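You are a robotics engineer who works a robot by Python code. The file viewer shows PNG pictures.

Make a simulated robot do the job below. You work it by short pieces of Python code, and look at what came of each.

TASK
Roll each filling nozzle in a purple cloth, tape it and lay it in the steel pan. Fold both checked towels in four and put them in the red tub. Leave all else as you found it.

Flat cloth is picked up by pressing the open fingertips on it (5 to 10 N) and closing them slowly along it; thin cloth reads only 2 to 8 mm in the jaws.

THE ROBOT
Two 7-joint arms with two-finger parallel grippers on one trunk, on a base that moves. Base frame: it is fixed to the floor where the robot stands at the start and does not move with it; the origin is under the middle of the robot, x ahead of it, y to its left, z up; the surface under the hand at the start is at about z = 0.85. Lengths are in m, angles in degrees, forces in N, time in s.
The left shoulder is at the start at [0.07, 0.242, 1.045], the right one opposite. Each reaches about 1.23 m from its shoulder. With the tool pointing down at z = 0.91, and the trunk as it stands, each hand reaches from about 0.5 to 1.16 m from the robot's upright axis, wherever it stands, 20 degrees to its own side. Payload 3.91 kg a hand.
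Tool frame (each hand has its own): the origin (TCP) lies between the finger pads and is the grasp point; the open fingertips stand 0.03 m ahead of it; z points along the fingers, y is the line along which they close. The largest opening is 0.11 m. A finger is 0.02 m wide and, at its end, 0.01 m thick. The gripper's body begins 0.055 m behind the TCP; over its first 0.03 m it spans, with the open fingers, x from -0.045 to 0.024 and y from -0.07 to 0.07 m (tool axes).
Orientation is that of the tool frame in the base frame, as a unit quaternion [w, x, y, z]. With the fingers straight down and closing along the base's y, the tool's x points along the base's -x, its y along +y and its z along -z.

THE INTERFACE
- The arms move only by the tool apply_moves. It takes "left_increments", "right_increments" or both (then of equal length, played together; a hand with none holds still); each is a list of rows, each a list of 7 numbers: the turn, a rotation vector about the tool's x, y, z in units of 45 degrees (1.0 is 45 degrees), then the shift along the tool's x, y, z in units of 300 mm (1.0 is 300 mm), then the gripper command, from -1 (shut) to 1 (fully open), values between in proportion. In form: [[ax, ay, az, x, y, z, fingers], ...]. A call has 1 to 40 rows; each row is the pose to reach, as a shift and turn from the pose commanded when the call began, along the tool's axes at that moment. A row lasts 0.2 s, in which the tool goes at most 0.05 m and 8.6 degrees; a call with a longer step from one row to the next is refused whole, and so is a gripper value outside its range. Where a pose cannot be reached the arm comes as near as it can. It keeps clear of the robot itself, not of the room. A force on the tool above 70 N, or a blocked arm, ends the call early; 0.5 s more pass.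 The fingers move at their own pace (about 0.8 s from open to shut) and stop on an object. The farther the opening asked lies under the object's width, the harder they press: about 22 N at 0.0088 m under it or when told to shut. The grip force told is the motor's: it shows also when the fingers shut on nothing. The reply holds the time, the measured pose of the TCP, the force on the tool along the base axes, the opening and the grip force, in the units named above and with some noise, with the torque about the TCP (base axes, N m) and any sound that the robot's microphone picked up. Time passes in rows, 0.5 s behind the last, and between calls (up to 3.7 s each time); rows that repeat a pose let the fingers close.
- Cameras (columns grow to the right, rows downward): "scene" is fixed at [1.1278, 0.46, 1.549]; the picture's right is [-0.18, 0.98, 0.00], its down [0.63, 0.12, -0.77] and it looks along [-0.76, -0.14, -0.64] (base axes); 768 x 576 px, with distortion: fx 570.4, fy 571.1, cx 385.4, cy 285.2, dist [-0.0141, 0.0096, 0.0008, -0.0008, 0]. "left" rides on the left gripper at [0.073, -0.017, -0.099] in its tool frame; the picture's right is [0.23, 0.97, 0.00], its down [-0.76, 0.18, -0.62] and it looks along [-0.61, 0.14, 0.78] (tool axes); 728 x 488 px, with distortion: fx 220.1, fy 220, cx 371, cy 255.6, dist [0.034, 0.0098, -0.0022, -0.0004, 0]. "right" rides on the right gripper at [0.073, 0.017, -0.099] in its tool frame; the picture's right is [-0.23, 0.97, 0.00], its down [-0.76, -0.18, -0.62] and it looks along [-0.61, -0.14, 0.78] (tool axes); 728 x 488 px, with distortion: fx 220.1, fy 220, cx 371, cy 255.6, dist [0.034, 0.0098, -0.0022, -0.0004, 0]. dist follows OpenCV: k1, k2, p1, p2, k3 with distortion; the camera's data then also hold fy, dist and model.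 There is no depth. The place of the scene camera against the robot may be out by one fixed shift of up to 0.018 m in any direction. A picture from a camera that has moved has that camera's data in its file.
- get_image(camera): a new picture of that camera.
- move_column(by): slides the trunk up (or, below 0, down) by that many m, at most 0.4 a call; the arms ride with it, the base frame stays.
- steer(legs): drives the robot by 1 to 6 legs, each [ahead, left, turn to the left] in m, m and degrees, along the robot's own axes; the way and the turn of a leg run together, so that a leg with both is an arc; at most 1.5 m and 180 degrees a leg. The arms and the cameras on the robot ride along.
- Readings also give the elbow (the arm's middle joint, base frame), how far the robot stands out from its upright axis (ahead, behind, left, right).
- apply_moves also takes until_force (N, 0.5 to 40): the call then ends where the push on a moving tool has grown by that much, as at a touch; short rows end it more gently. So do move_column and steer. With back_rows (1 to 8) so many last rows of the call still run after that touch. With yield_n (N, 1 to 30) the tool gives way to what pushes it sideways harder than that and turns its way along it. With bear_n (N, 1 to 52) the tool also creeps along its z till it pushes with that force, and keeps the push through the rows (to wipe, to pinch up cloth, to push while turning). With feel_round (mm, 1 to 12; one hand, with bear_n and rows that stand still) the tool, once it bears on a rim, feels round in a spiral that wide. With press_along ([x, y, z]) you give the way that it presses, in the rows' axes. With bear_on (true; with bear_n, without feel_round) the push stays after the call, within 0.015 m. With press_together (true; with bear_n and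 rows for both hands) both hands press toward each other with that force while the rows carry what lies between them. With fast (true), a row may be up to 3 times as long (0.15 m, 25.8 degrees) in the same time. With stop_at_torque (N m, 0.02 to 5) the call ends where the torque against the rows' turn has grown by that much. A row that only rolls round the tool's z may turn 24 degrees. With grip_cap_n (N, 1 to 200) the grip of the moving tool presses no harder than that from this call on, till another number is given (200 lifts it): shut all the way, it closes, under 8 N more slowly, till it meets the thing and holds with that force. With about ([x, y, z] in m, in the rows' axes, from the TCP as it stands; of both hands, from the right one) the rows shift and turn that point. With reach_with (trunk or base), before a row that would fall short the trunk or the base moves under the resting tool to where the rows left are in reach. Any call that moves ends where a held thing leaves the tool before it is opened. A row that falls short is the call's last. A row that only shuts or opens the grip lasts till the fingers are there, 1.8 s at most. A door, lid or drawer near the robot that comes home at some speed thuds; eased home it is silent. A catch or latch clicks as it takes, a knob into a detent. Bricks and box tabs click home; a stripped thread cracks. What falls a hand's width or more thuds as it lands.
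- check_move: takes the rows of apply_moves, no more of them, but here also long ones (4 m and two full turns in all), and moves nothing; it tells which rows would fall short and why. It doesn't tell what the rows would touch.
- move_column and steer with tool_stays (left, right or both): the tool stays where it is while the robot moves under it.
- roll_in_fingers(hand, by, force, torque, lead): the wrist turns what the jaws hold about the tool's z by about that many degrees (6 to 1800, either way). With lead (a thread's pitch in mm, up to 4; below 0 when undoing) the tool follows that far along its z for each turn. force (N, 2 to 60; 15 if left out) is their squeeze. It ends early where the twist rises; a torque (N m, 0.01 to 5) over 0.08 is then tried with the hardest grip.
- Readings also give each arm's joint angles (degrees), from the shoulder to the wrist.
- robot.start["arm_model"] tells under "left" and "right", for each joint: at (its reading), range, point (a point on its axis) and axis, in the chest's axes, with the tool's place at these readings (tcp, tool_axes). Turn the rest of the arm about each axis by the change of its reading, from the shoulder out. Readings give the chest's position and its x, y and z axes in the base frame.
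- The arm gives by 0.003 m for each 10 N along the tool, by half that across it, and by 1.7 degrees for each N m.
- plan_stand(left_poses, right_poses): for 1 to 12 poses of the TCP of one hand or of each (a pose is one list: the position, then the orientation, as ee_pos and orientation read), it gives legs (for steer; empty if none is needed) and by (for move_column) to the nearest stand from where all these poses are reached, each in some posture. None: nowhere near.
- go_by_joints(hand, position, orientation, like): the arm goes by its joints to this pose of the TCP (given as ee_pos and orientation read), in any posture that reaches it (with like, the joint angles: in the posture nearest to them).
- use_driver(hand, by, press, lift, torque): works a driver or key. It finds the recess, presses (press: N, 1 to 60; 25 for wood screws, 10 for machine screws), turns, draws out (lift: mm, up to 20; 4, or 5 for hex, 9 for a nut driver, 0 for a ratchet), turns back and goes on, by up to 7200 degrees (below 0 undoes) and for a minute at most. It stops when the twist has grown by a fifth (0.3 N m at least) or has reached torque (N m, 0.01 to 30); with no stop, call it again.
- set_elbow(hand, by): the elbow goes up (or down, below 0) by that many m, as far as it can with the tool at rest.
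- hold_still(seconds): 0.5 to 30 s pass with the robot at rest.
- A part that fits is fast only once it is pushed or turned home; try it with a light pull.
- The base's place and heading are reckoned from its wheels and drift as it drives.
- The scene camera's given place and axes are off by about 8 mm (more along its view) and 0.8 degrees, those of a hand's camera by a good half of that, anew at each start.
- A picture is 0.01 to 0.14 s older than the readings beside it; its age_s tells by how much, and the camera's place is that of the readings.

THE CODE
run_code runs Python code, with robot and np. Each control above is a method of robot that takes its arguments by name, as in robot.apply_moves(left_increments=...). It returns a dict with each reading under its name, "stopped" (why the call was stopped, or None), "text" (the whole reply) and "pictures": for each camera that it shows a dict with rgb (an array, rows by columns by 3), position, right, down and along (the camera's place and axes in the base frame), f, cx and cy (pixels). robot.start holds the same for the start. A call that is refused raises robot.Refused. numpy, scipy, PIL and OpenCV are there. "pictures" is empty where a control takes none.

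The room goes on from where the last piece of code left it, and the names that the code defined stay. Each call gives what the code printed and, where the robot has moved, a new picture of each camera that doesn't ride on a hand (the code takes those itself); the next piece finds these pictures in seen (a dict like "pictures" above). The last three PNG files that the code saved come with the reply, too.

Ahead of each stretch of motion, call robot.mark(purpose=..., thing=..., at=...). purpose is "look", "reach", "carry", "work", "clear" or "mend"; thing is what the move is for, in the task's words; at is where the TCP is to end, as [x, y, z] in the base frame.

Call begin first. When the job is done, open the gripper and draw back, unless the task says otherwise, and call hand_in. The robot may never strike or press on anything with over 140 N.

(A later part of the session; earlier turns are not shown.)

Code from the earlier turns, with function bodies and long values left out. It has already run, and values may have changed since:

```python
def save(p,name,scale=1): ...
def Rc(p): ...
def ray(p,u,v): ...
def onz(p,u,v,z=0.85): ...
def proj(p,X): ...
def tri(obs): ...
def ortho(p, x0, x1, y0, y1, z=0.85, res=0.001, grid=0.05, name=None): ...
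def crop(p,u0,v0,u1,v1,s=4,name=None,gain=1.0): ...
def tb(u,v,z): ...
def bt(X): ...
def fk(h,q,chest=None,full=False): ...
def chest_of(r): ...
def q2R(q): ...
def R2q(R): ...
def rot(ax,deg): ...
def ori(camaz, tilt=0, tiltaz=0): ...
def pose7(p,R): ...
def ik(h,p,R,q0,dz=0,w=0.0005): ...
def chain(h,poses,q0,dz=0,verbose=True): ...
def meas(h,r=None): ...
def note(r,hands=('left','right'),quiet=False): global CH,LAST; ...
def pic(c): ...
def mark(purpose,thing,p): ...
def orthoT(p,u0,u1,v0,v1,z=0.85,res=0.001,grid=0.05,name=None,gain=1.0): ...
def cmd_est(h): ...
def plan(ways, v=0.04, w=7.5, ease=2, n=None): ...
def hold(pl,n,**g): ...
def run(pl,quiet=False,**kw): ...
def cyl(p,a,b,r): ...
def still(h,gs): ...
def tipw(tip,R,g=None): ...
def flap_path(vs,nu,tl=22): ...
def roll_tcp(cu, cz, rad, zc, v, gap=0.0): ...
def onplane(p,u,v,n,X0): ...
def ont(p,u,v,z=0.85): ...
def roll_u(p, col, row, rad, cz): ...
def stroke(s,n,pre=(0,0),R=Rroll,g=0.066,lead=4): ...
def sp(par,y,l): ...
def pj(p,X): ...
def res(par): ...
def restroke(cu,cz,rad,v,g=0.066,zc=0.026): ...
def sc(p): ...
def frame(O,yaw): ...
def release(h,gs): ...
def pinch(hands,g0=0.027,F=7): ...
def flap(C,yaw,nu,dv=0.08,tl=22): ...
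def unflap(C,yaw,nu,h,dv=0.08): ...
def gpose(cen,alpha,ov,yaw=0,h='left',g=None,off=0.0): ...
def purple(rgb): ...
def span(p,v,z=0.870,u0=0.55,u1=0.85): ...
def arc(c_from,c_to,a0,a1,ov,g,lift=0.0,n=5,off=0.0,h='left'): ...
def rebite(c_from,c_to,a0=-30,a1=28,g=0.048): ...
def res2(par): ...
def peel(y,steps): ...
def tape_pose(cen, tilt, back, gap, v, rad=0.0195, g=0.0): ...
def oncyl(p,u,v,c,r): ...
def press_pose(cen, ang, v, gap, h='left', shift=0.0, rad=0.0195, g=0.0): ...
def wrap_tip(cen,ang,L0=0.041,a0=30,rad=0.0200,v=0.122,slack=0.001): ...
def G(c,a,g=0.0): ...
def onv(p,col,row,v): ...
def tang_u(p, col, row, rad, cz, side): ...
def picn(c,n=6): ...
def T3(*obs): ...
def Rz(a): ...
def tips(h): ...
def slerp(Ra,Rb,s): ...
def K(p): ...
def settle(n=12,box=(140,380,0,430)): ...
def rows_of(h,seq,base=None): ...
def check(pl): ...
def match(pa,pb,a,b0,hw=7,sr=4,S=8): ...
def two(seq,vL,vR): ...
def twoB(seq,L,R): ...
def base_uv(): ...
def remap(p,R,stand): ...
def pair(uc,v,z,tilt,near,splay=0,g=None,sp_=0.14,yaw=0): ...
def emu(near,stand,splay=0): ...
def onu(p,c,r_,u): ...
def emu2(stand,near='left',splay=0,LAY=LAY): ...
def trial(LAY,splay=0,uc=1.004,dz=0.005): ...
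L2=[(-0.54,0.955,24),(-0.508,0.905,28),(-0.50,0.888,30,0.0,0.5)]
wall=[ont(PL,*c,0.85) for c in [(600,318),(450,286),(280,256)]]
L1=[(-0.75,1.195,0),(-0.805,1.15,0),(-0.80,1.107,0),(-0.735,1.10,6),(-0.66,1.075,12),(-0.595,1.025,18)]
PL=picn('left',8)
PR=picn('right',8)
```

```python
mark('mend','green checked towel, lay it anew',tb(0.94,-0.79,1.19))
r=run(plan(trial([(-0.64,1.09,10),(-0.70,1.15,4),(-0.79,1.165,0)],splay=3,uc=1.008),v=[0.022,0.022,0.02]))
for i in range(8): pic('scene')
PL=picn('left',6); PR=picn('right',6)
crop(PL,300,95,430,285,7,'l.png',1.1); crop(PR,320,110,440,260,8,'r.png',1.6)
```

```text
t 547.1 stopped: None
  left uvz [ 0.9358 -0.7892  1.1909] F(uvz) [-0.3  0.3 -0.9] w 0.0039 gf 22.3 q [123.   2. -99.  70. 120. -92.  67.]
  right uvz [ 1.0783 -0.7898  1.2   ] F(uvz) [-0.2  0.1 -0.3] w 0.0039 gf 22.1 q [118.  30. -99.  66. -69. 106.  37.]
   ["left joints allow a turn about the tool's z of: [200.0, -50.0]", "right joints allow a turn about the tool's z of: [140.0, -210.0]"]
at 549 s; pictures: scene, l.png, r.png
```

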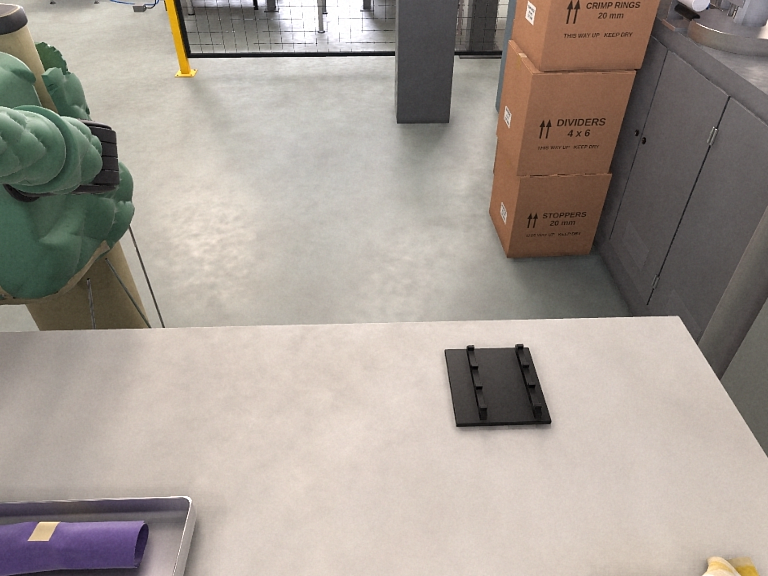

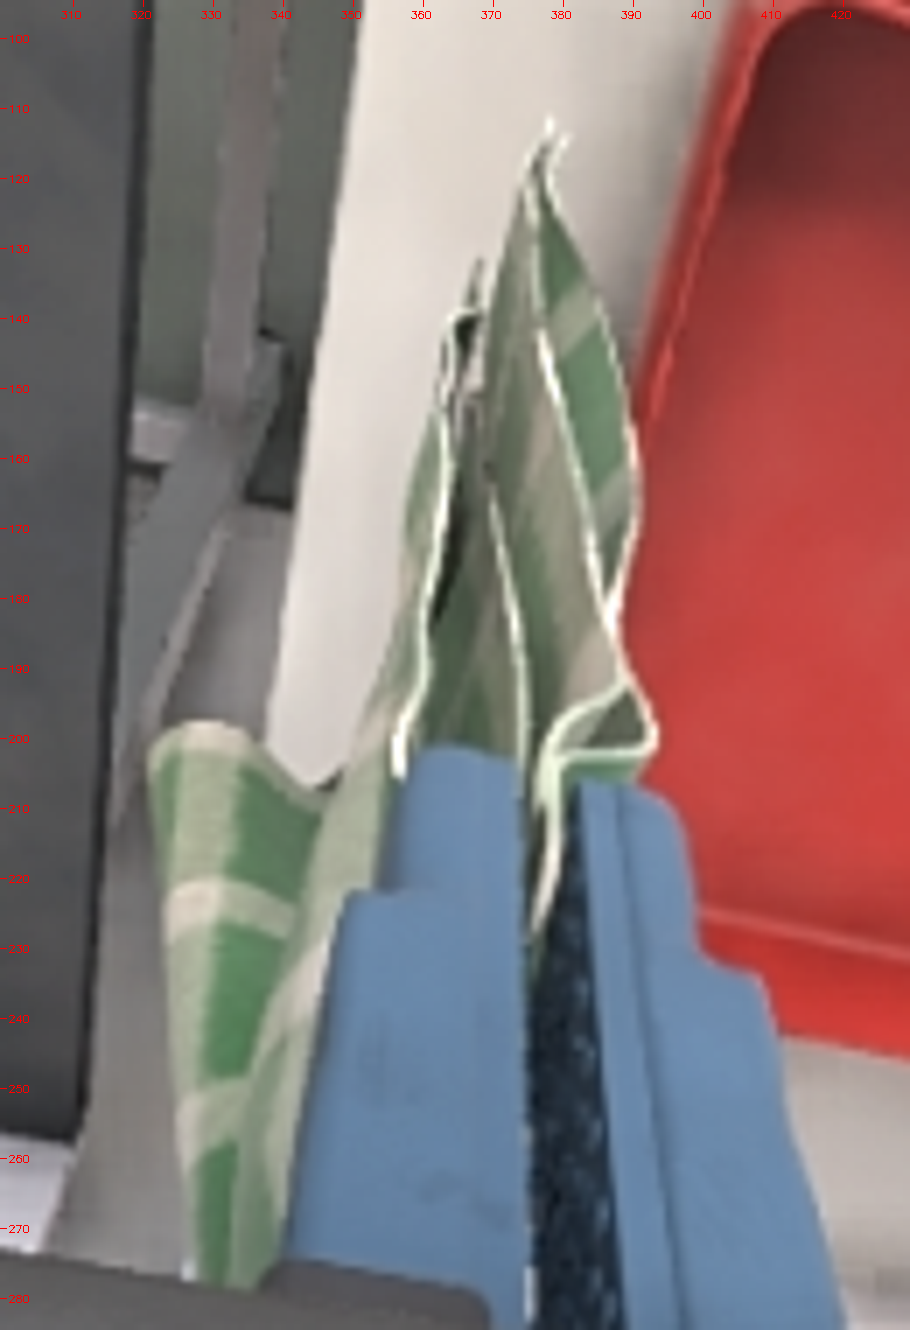

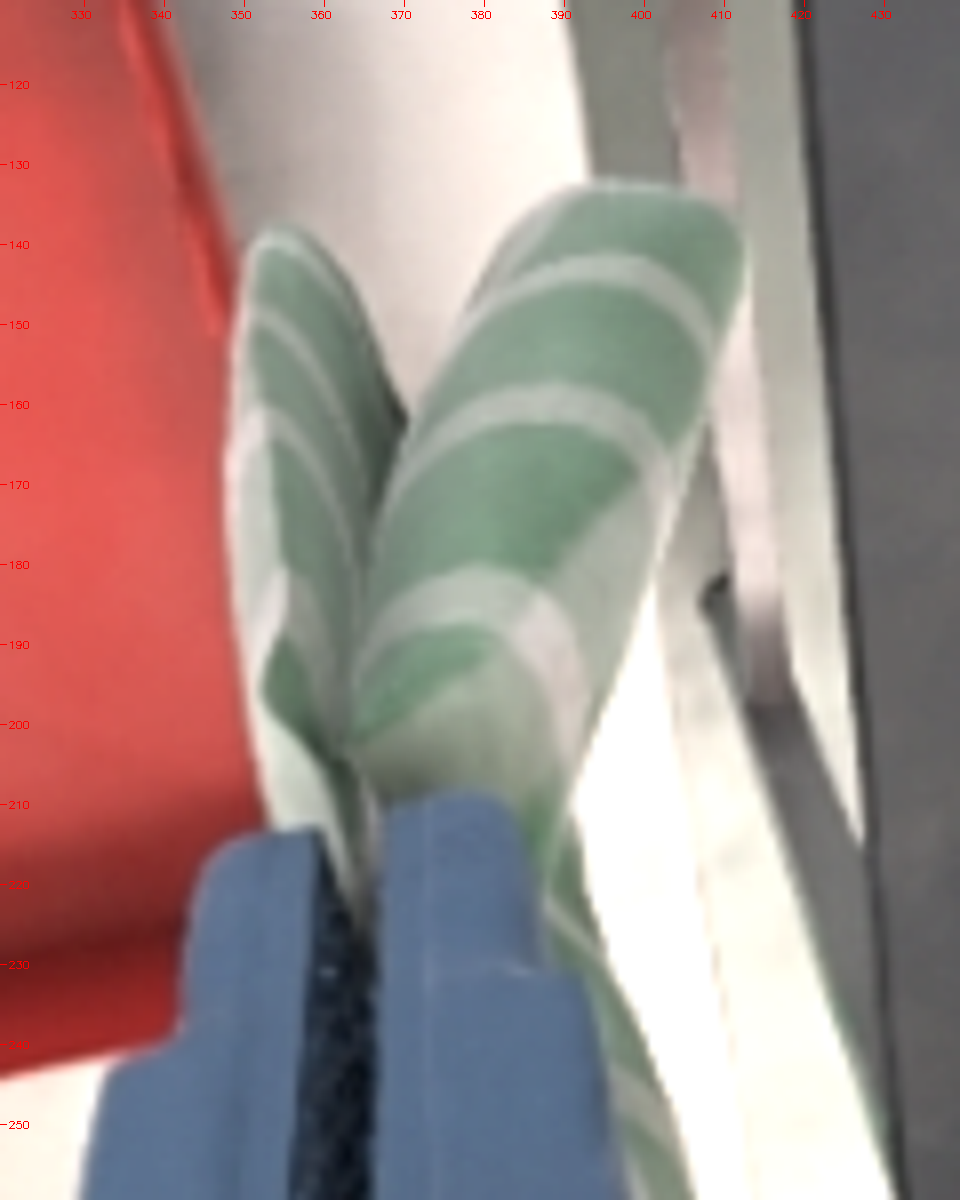

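```python
mark('carry','green checked towel, into the red tub',tb(0.94,-0.50,0.912))
L1=[(-0.795,1.112,0),(-0.745,1.092,5),(-0.69,1.055,11),(-0.635,1.005,17),(-0.58,0.955,23),(-0.535,0.912,28),(-0.517,0.892,30,0.0,0.6)]
pl=plan(trial(L1,splay=3,uc=1.010),v=[0.018,0.016,0.018,0.018,0.018,0.016,0.012])
if check(pl):
    r=run(pl)
    PL=picn('left',4); PR=picn('right',4)
    save(PL,'l.png',2); save(PR,'r.png',2)
```

```text
28 rows; every row is in reach
t 555.7 stopped: None
  left uvz [ 0.9401 -0.5004  0.9158] F(uvz) [-1.1 -1.1 -1. ] w 0.0039 gf 22.0 q [ 102.   41. -102.  104.  111.  -57.   58.]
  right uvz [ 1.0805 -0.5012  0.9211] F(uvz) [-0.3  0.2  0.9] w 0.0039 gf 22.0 q [ 105.    2. -113.   61.  -81.  104.   54.]
   ["left joints allow a turn about the tool's z of: [230.0, -150.0]", "right joints allow a turn about the tool's z of: [120.0, -220.0]"]
at 556 s; pictures: scene, l.png, r.png
```

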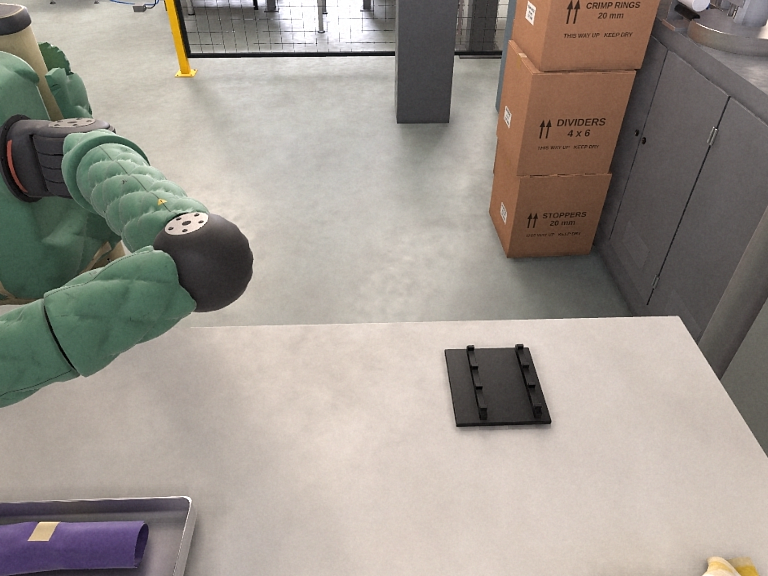

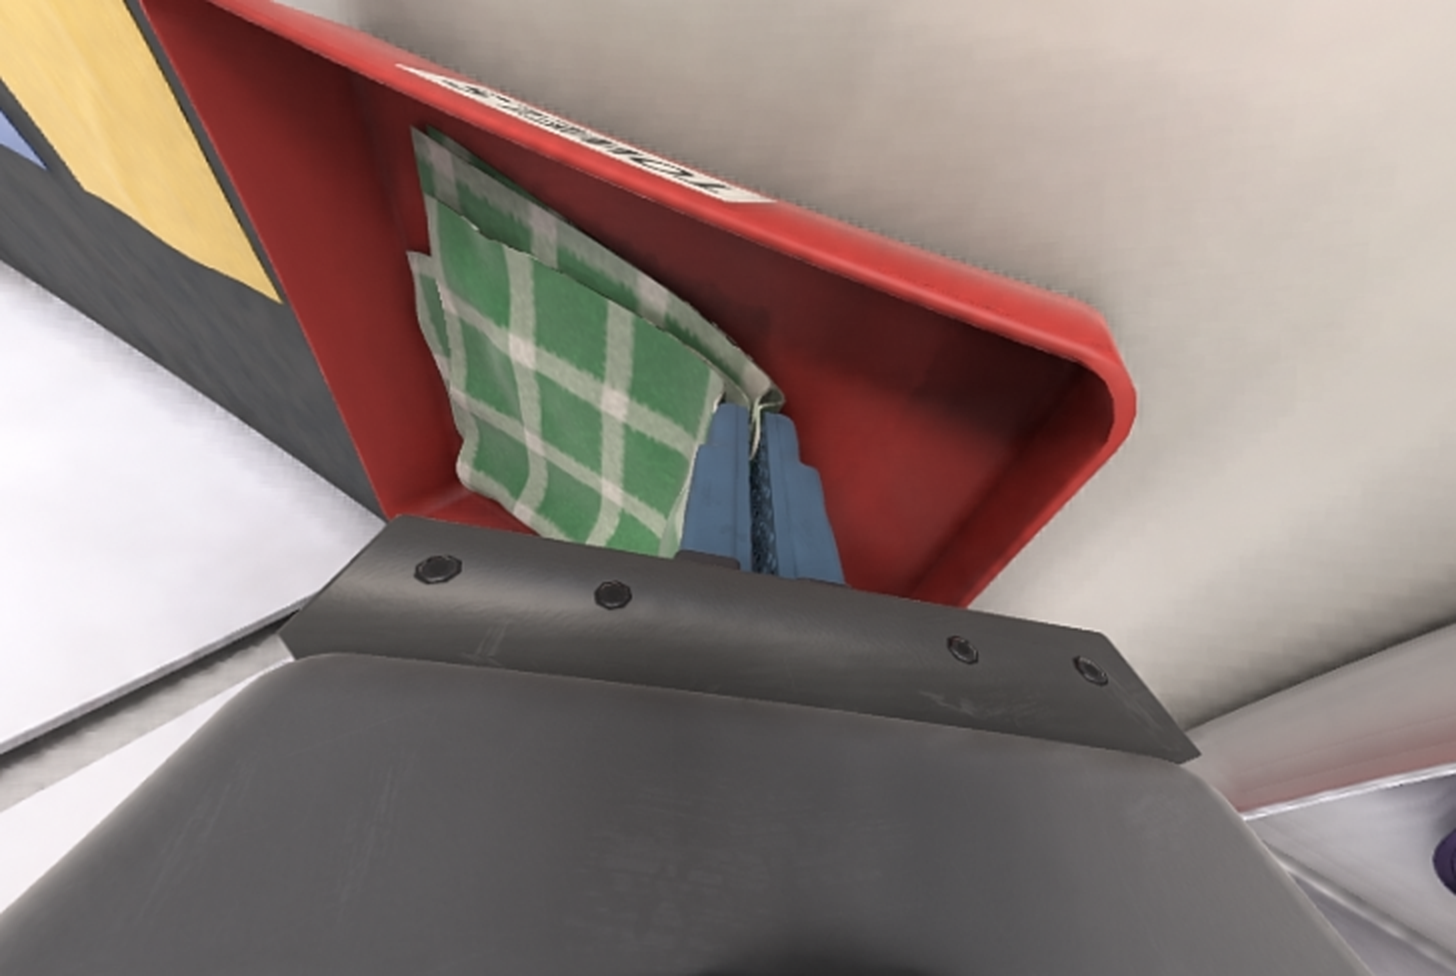

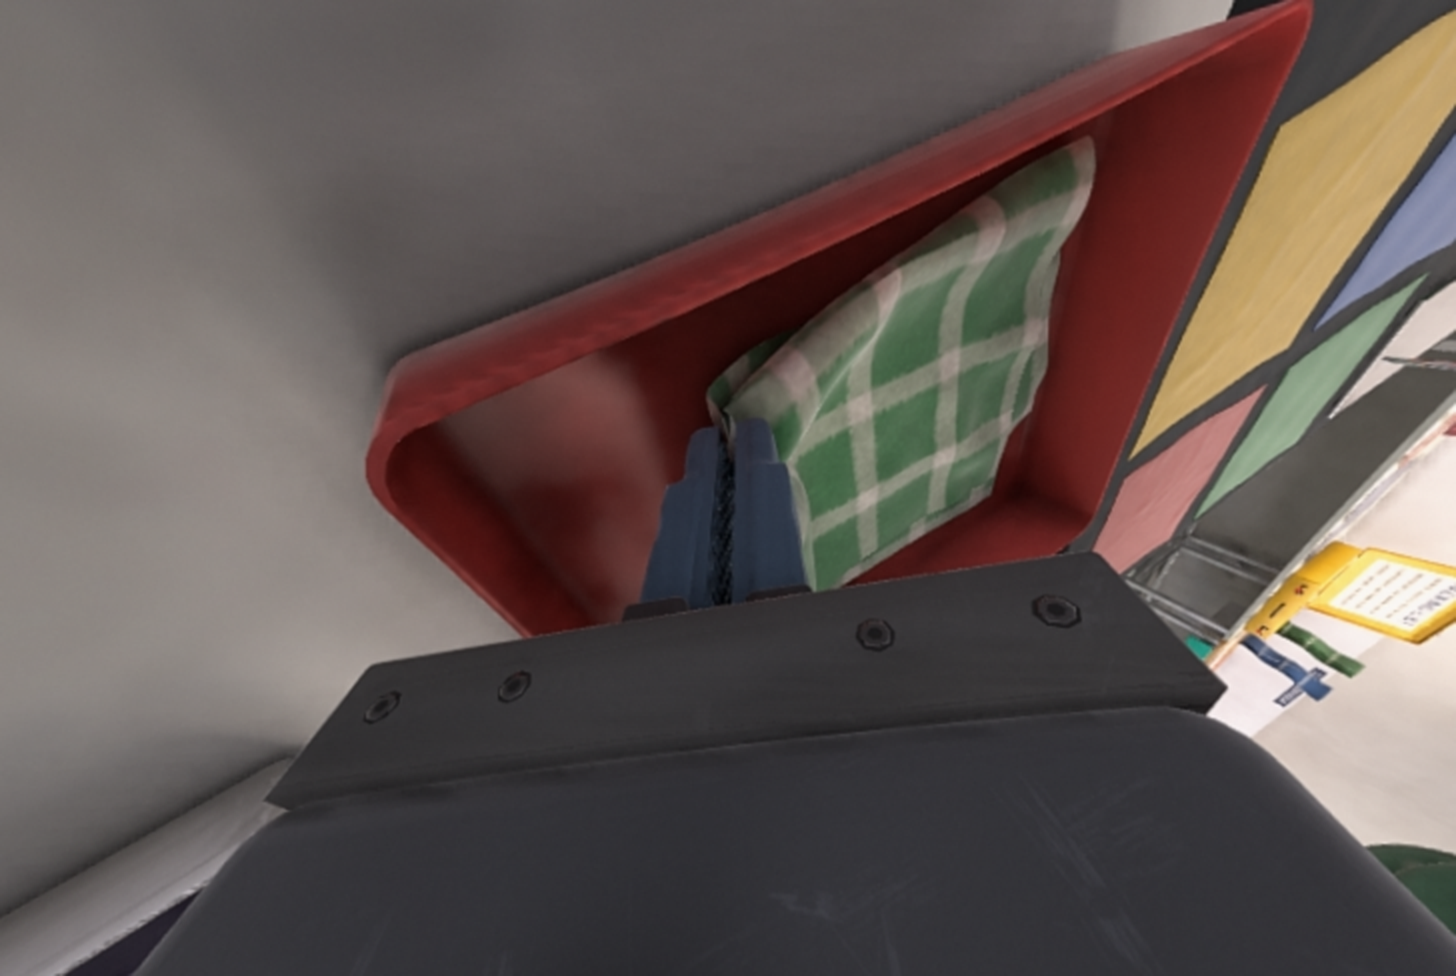

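```python
print('L',[np.round(ont(PL,*c,0.857),3) for c in [(206,64),(214,63),(211,97),(203,126),(229,235),(392,203)]])
print('R',[np.round(ont(PR,*c,0.860),3) for c in [(546,69),(516,205),(495,247),(354,195)]])
print('floor edge near wall',[np.round(ont(PL,*c,0.853),3) for c in [(500,235),(452,293)]],'far wall',[np.round(ont(PL,*c,0.853),3) for c in [(185,60),(200,130)]])
print('rim',[np.round(ont(PL,*c,z),3) for z in (0.90,0.91) for c in [(555,230),(485,303)]],[np.round(ont(PR,*c,z),3) for z in (0.90,0.91) for c in [(195,255),(263,318)]])
print(tips('left'),tips('right'))
crop(PL,190,50,420,290,4,'l.png',1.2)
```

```text
L [array([ 0.901, -0.709,  0.857]), array([ 0.897, -0.698,  0.857]), array([ 0.924, -0.713,  0.857]), array([ 0.955, -0.738,  0.857]), array([ 1.101, -0.743,  0.857]), array([ 0.937, -0.516,  0.857])]
R [array([ 1.112, -0.729,  0.86 ]), array([ 0.973, -0.736,  0.86 ]), array([ 0.917, -0.709,  0.86 ]), array([ 1.087, -0.523,  0.86 ])]
floor edge near wall [array([ 0.927, -0.44 ,  0.853]), array([ 0.99 , -0.442,  0.853])] far wall [array([ 0.906, -0.744,  0.853]), array([ 0.964, -0.752,  0.853])]
rim [array([ 0.895, -0.433,  0.9  ]), array([ 0.945, -0.433,  0.9  ]), array([ 0.892, -0.436,  0.91 ]), array([ 0.937, -0.436,  0.91 ])] [array([ 1.112, -0.428,  0.9  ]), array([ 1.06 , -0.429,  0.9  ]), array([ 1.117, -0.432,  0.91 ]), array([ 1.069, -0.433,  0.91 ])]
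[ 0.9416 -0.5153  0.8898] [ 1.079  -0.5161  0.8952]
at 556 s; pictures: l.png
```

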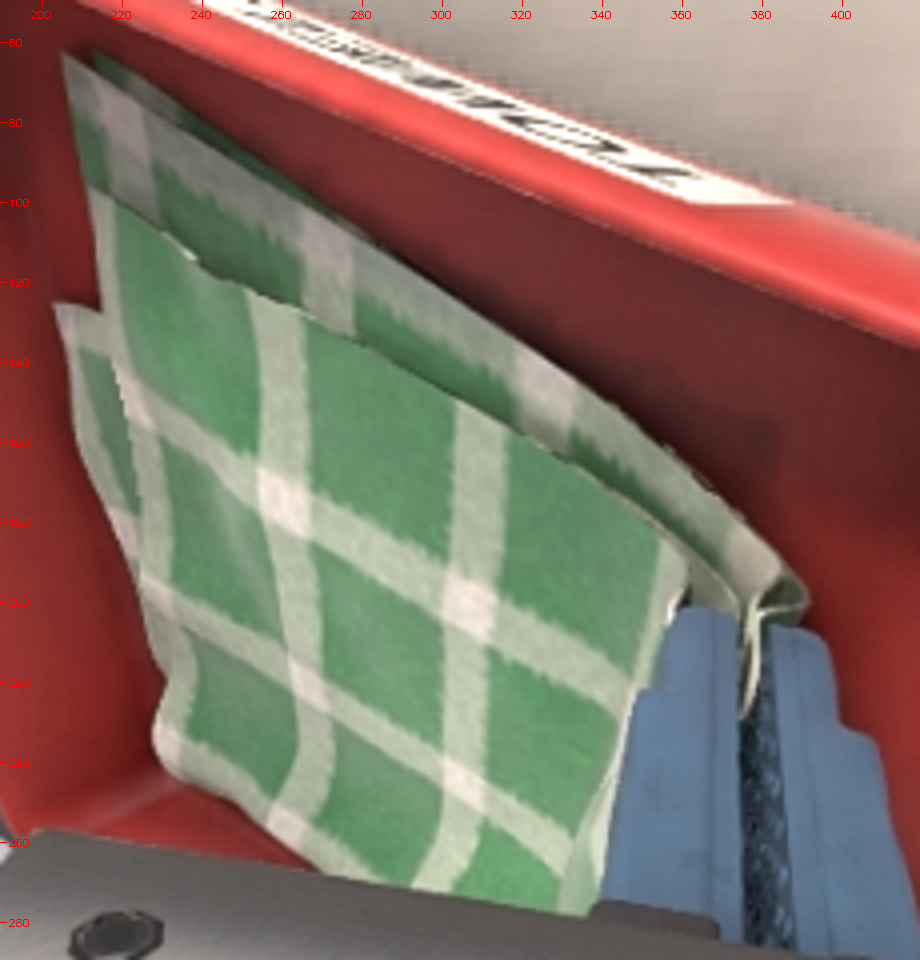

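```python
pl=plan(trial([(-0.501,0.884,32,0.0,0.6)],splay=3,uc=1.010),v=0.008,ease=1)
hold(pl,2,left=0.018,right=0.018)
for v_,z_,t_,g_ in [(-0.497,0.891,32,0.018),(-0.491,0.901,32,0.018),(-0.483,0.916,31,0.02),(-0.476,0.938,28,0.024),(-0.474,0.965,23,0.03),(-0.478,0.995,17,0.036),(-0.484,1.022,11,0.04),(-0.489,1.04,7,0.044),(-0.491,1.048,5,0.044)]:
    for h,l in trial([(v_,z_,t_,g_,0.6)],splay=3,uc=1.010).items(): pl[h].append(l[0])
if check(pl):
    mark('clear','green checked towel',tb(0.94,-0.488,1.075))
    r=run(pl)
    PL=picn('left',6); PR=picn('right',6)
    save(PL,'l.png',2); save(PR,'r.png',2)
```

```text
15 rows; every row is in reach
t 560.3 stopped: None
  left uvz [ 0.9398 -0.4903  1.0748] F(uvz) [-0.4 -0.1 -0.8] w 0.044 gf 0.0 q [ 118.   33. -104.   98.  113.  -83.   62.]
  right uvz [ 1.0814 -0.4888  1.0813] F(uvz) [-0.1  0.1  0.3] w 0.0437 gf 0.2 q [110.   8. -99.  60. -71. 100.  52.]
   ["left joints allow a turn about the tool's z of: [230.0, -130.0]", "right joints allow a turn about the tool's z of: [130.0, -220.0]"]
at 560 s; pictures: scene, l.png, r.png
```

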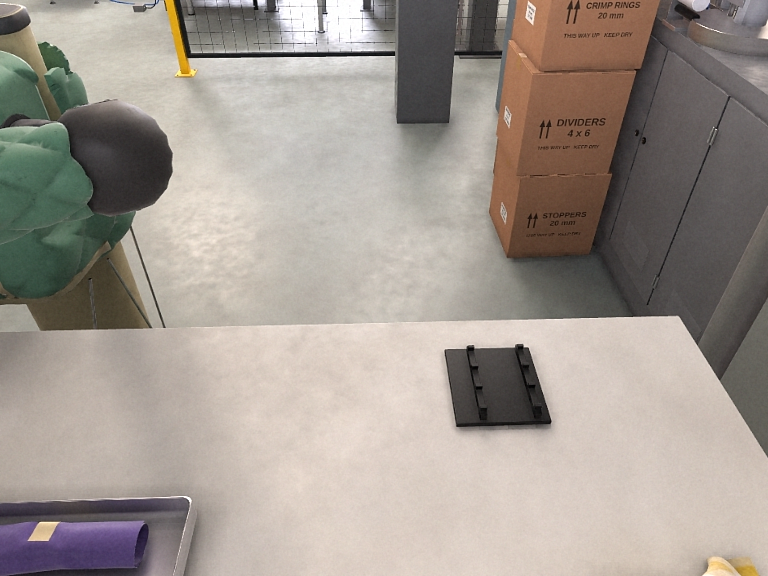

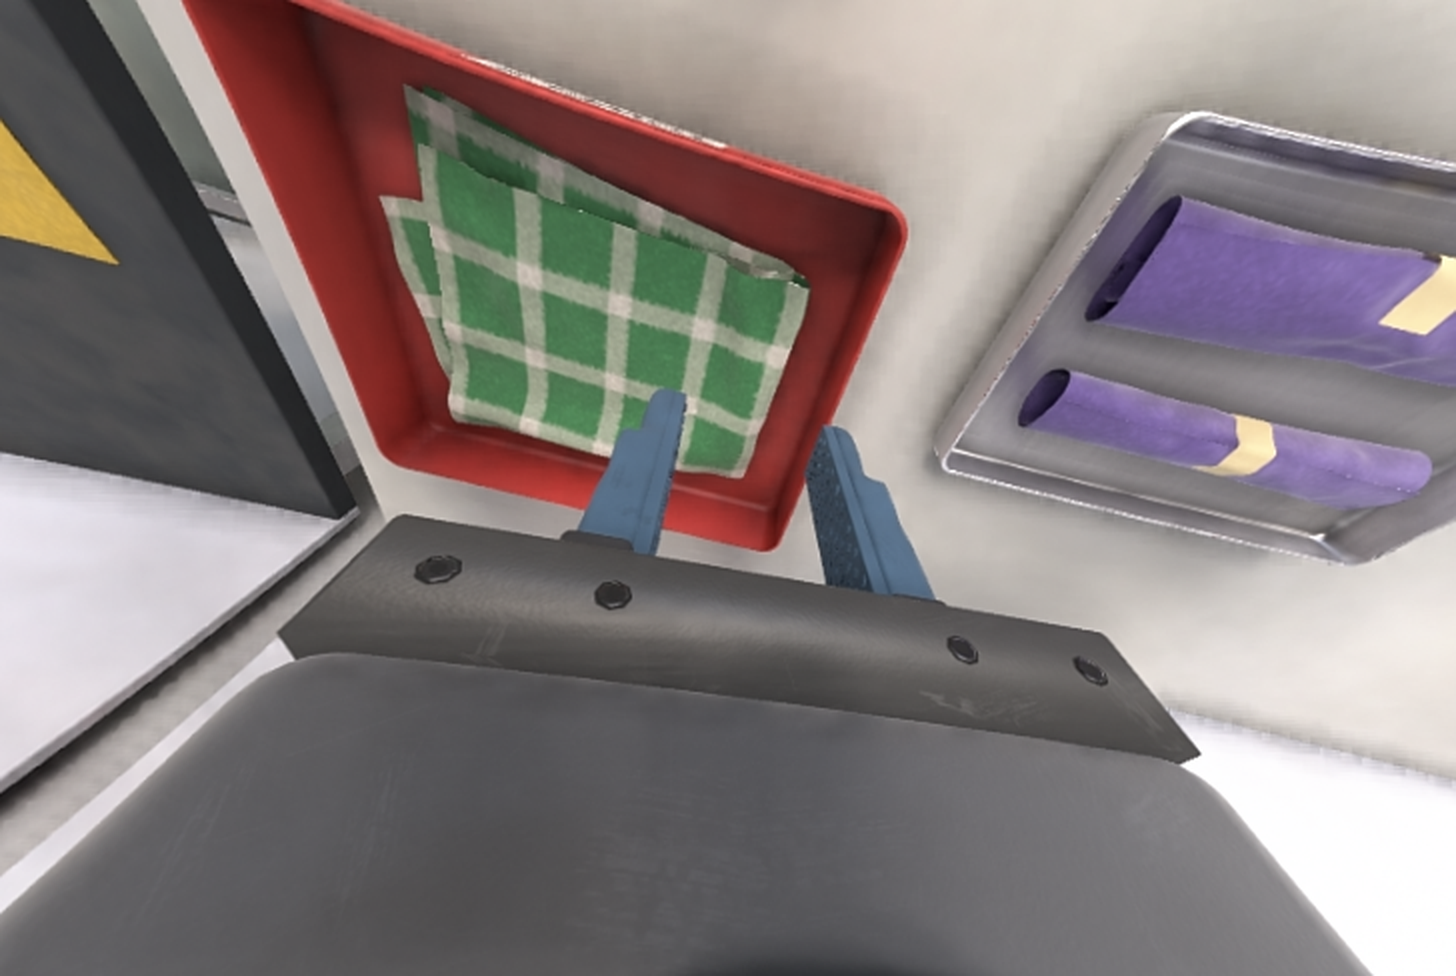

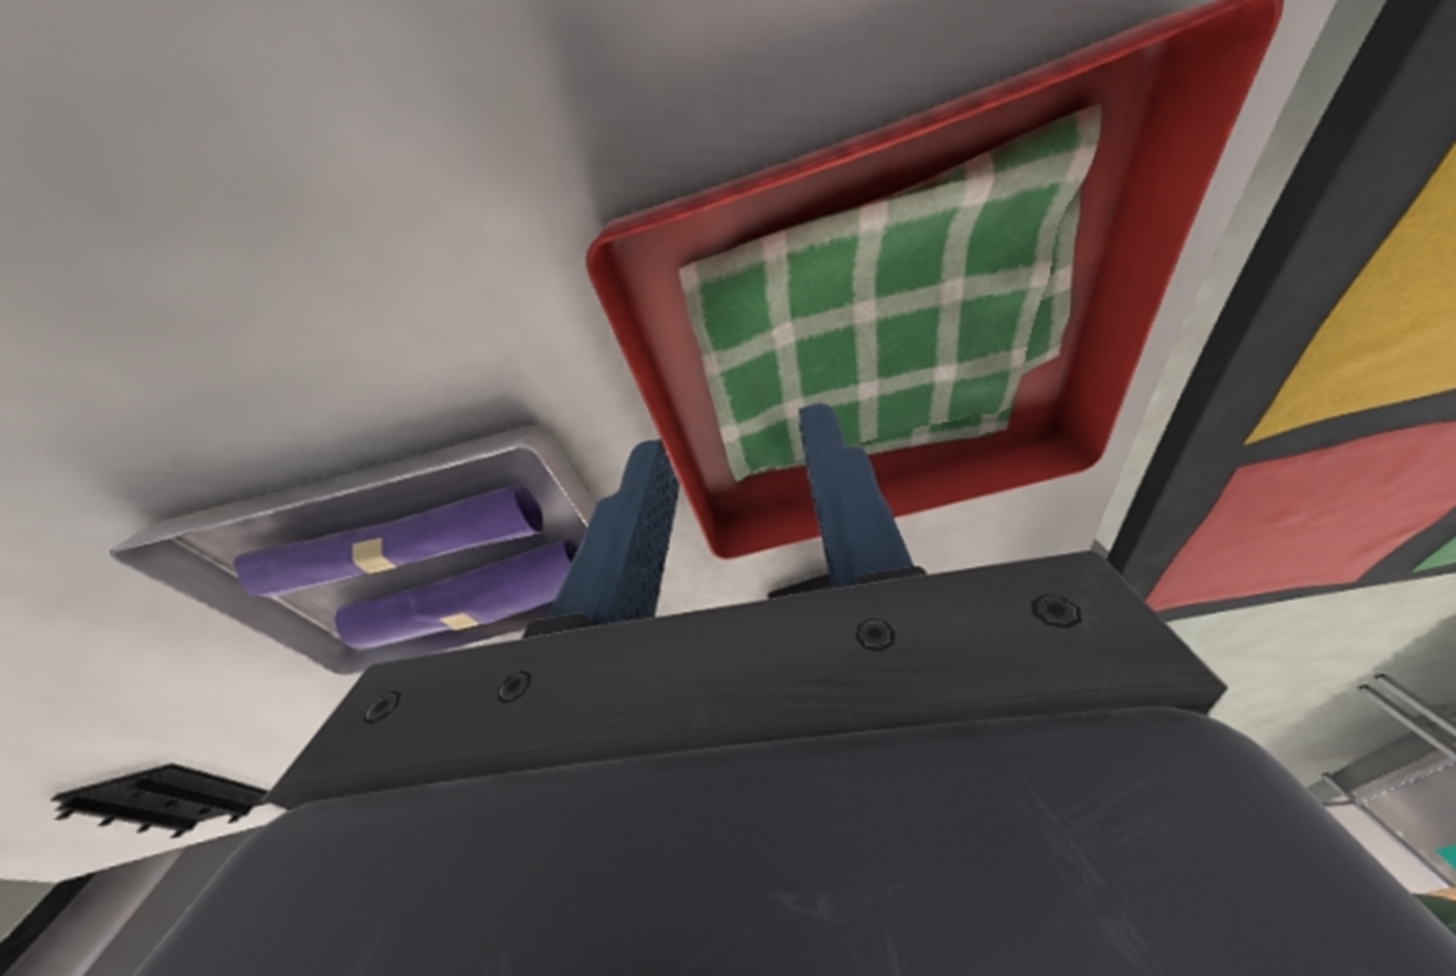

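```python
GL=PL; GRr=PR
orthoT(PL,0.86,1.15,-0.78,-0.41,0.859,0.0004,0.05,'o1.png',1.1); orthoT(PR,0.86,1.15,-0.78,-0.41,0.859,0.0004,0.05,'o2.png',1.4)
```

```text
at 560 s; pictures: o1.png, o2.png
```

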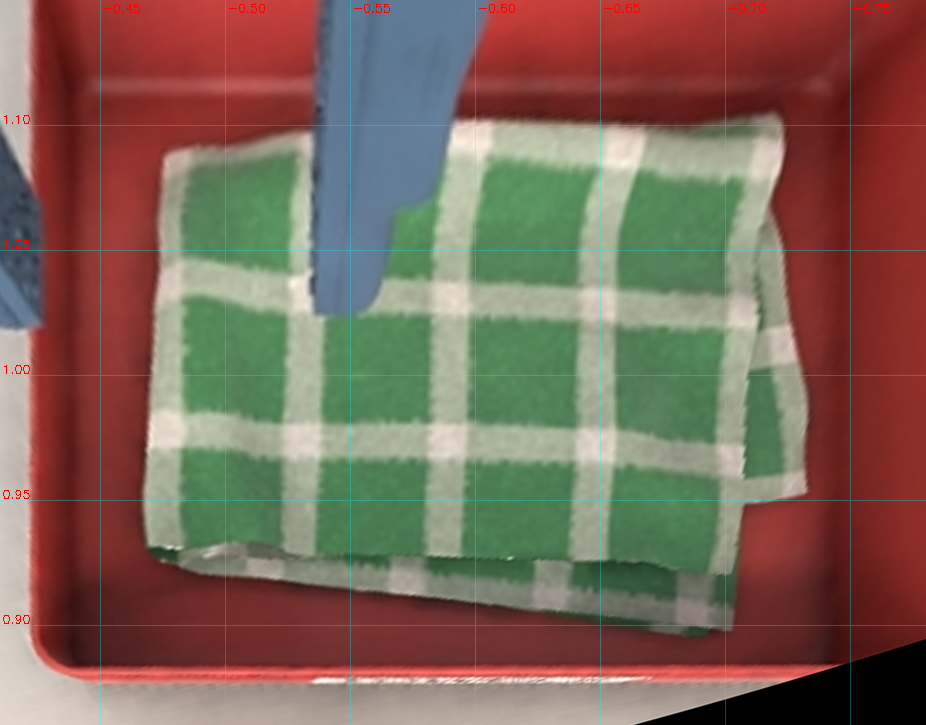

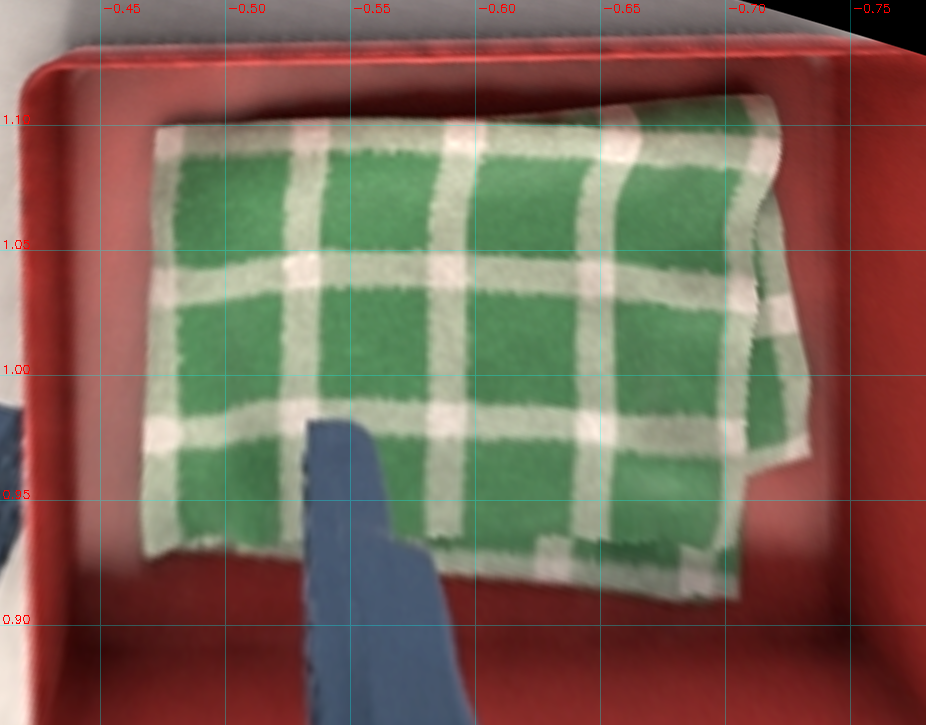

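```python
mark('mend','green checked towel, stray corner',tb(0.972,-0.722,0.887))
pl=plan({'right':[tipw((1.03,-0.64,0.99),ori(-50),0.012),tipw((0.975,-0.718,0.93),ori(-90),0.0),tipw((0.972,-0.721,0.885),ori(-90),0.0)],
         'left':[tipw((0.92,-0.40,1.07),ori(180),0.044),tipw((0.90,-0.32,1.08),ori(180),0.044),tipw((0.895,-0.30,1.08),ori(180),0.044)]},v=[0.04,0.035,0.02],w=8)
if check(pl):
    r=run(pl)
    PL=picn('left',6); PR=picn('right',6)
    save(PR,'r.png',2); orthoT(PR,0.88,1.06,-0.76,-0.62,0.857,0.0002,0.02,'o2.png',1.4); orthoT(PL,0.86,1.15,-0.78,-0.41,0.857,0.0004,0.05,'o1.png',1.1)
```

```text
16 rows; every row is in reach
t 563.9 stopped: None
  right uvz [ 0.9708 -0.721   0.9139] F(uvz) [0.3 0.  0.2] w 0.0 gf 17.1 q [ 111.   38. -113.   98.  -75.   79.  146.]
  left uvz [ 0.8944 -0.3001  1.1111] F(uvz) [-0.5 -0.1 -0.4] w 0.044 gf 0.1 q [ 124.   49. -106.  103.  113.  -95.   51.]
   ["left joints allow a turn about the tool's z of: [220.0, -130.0]", "right joints allow a turn about the tool's z of: [40.0, -320.0]"]
at 564 s; pictures: scene, r.png, o2.png, o1.png
```

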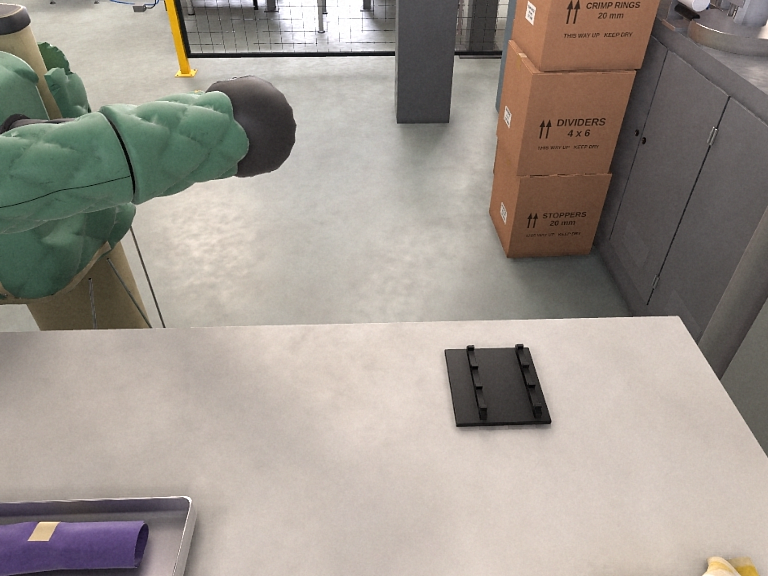

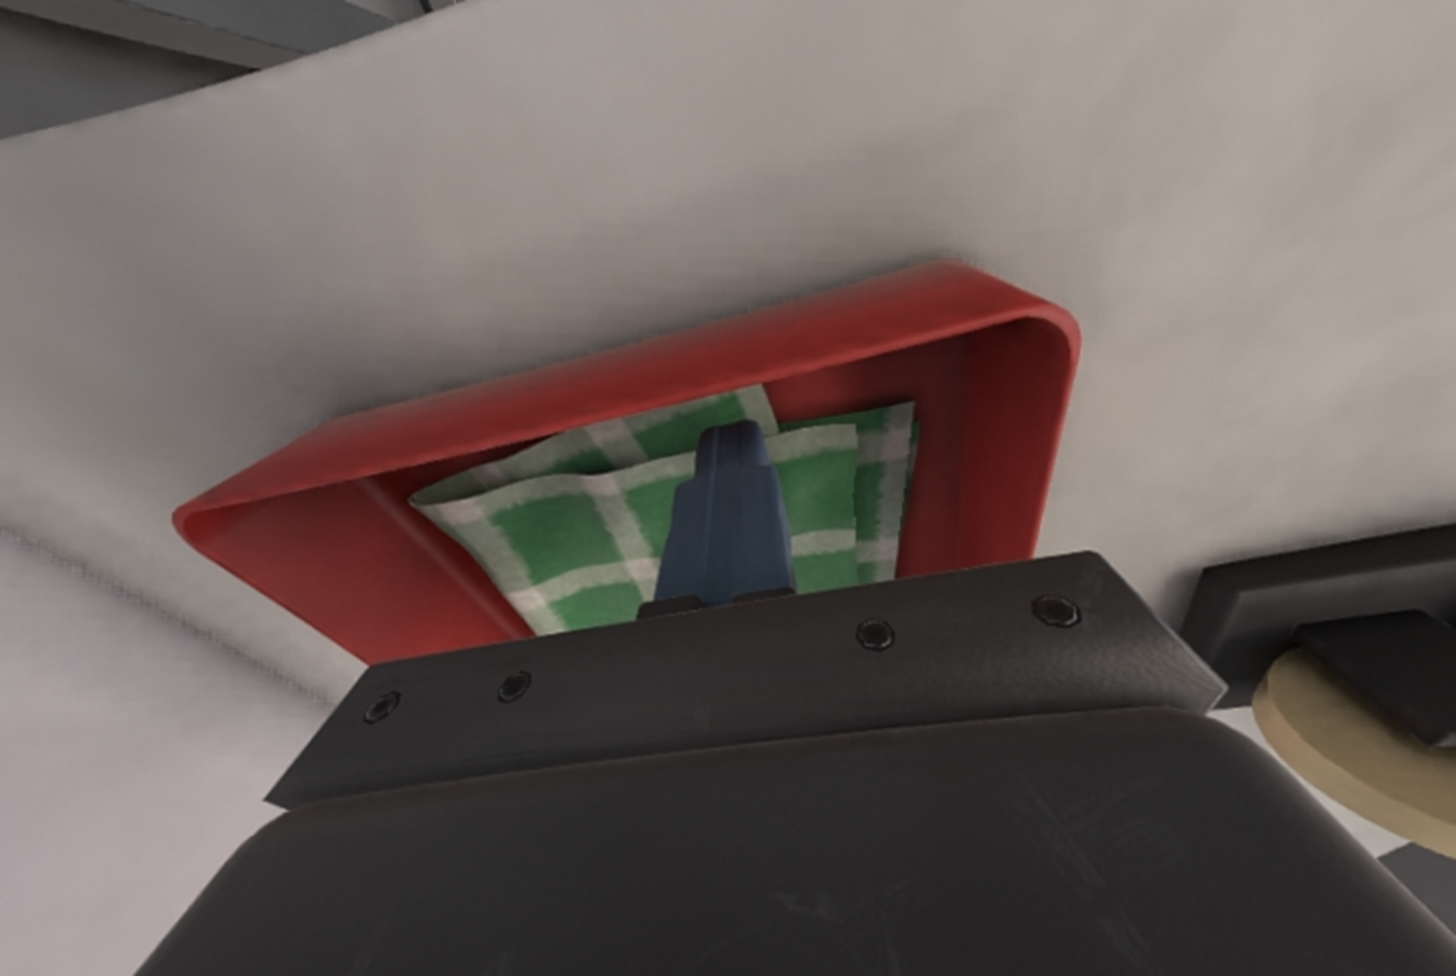

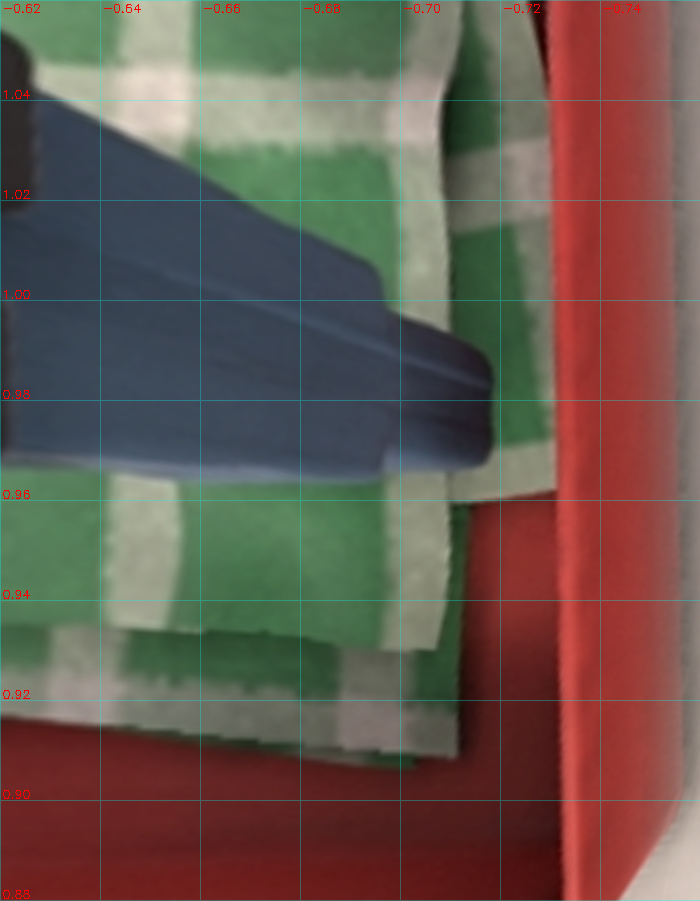

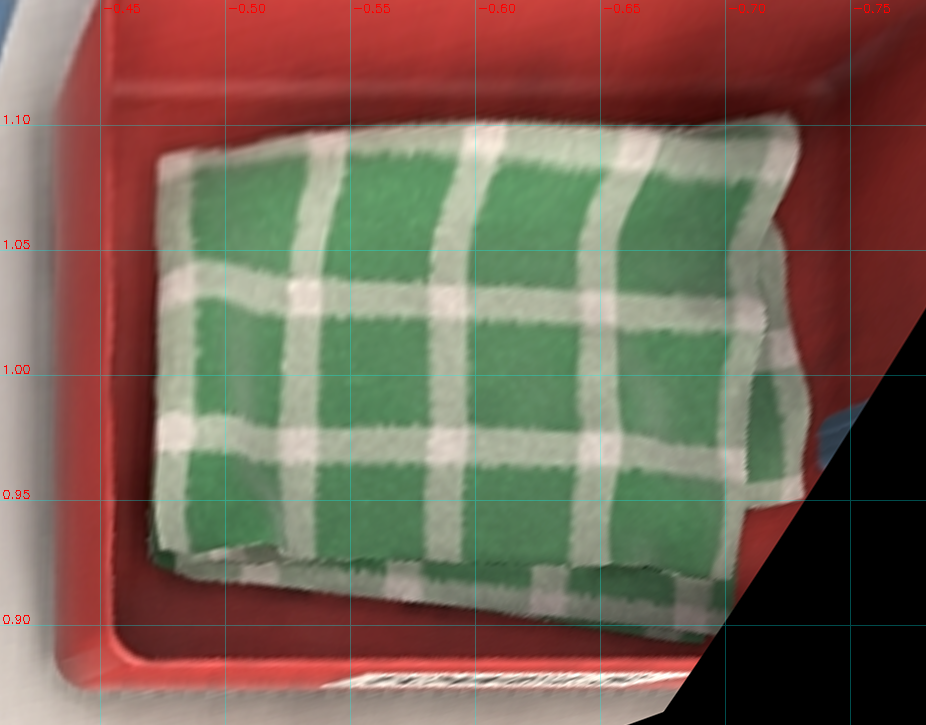

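```python
pl=plan({'right':[tipw((0.975,-0.7248,0.866),ori(-90),0.0),tipw((0.975,-0.7248,0.850),ori(-90),0.0)]},v=[0.01,0.004],ease=0)
r=run(pl,until_force=2.0); print(tips('right'))
if r['stopped']:
    p_=bt(cmd_est('right')[0])
    seq=[(p_,ori(-90),0.0)]+[(p_+np.array([-0.030,0.001,0])*f,ori(-90),0.0) for f in (0.1,0.25,0.45,0.65,0.85,1.0)]
    r=run({'right':seq},bear_n=2.5); print(tips('right'))
PL=picn('left',6); PR=picn('right',6)
orthoT(PR,0.86,1.14,-0.76,-0.56,0.857,0.0003,0.02,'o2.png',1.4); orthoT(PL,0.86,1.15,-0.78,-0.41,0.857,0.0004,0.05,'o1.png',1.1)
```

```text
t 566.1 stopped: stopped in row 6 (right hand): the force on the tool changed by as much as was asked; the commanded pose now lies on the row's line, as far along as the tool got
  right uvz [ 0.9754 -0.725   0.8866] F(uvz) [0.  0.2 2.6] w 0.0 gf 17.5 q [ 109.   38. -113.   98.  -77.   77.  146.]
   ["right joints allow a turn about the tool's z of: [40.0, -310.0]", "stopped in row 6 (right hand): the force on the tool changed by as much as was asked; the commanded pose now lies on the row's line, as far along as the tool got"]
[ 0.9754 -0.7249  0.8566]
t 567.9 stopped: None
  right uvz [ 0.9452 -0.7241  0.8868] F(uvz) [ 0.7 -0.2  1.9] w 0.0 gf 17.2 q [ 110.   40. -113.  103.  -77.   77.  149.]
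   ["right joints allow a turn about the tool's z of: [20.0, -320.0]"]
[ 0.9453 -0.7241  0.8568]
at 568 s; pictures: scene, o2.png, o1.png
```

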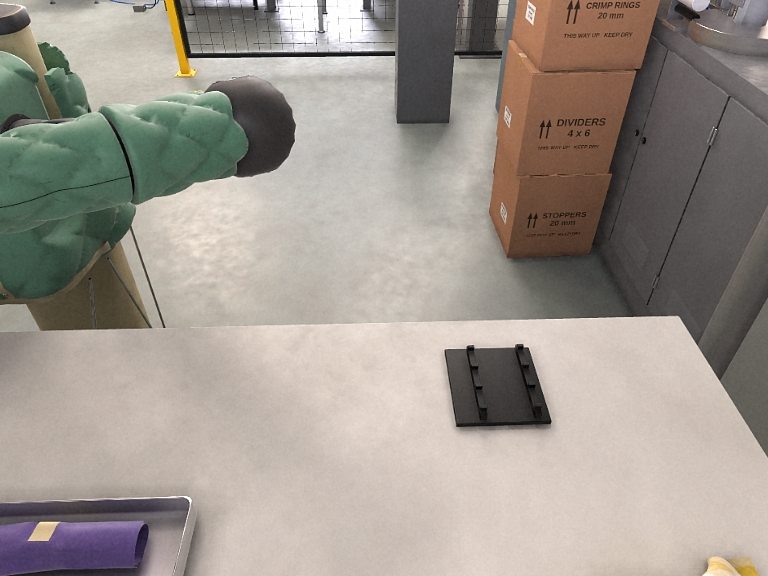

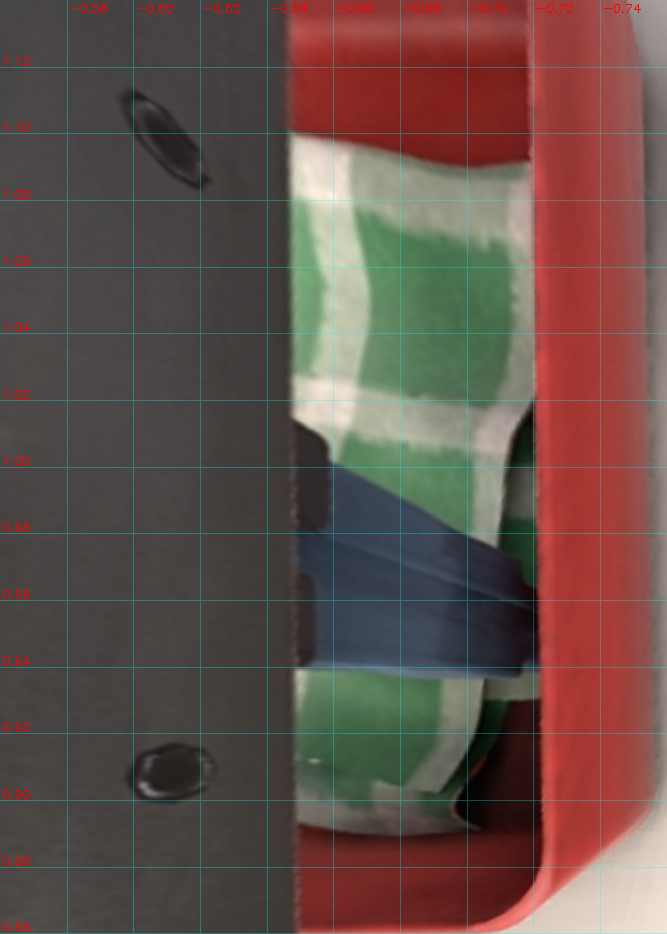

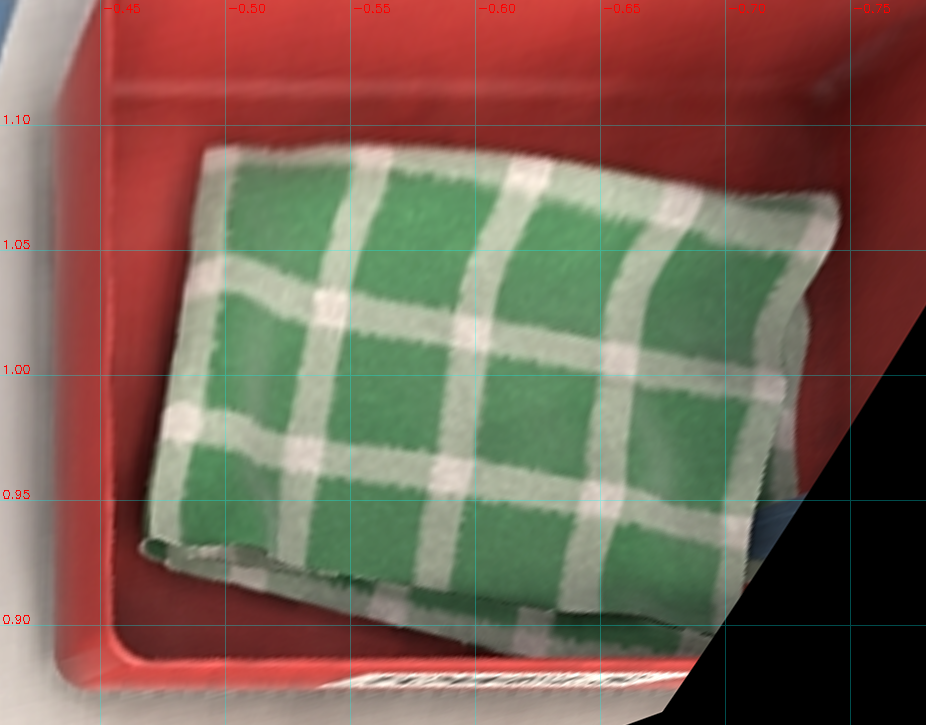

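```python
crop(PR,220,170,480,320,5,'r.png',1.7)
```

```text
at 568 s; pictures: r.png
```

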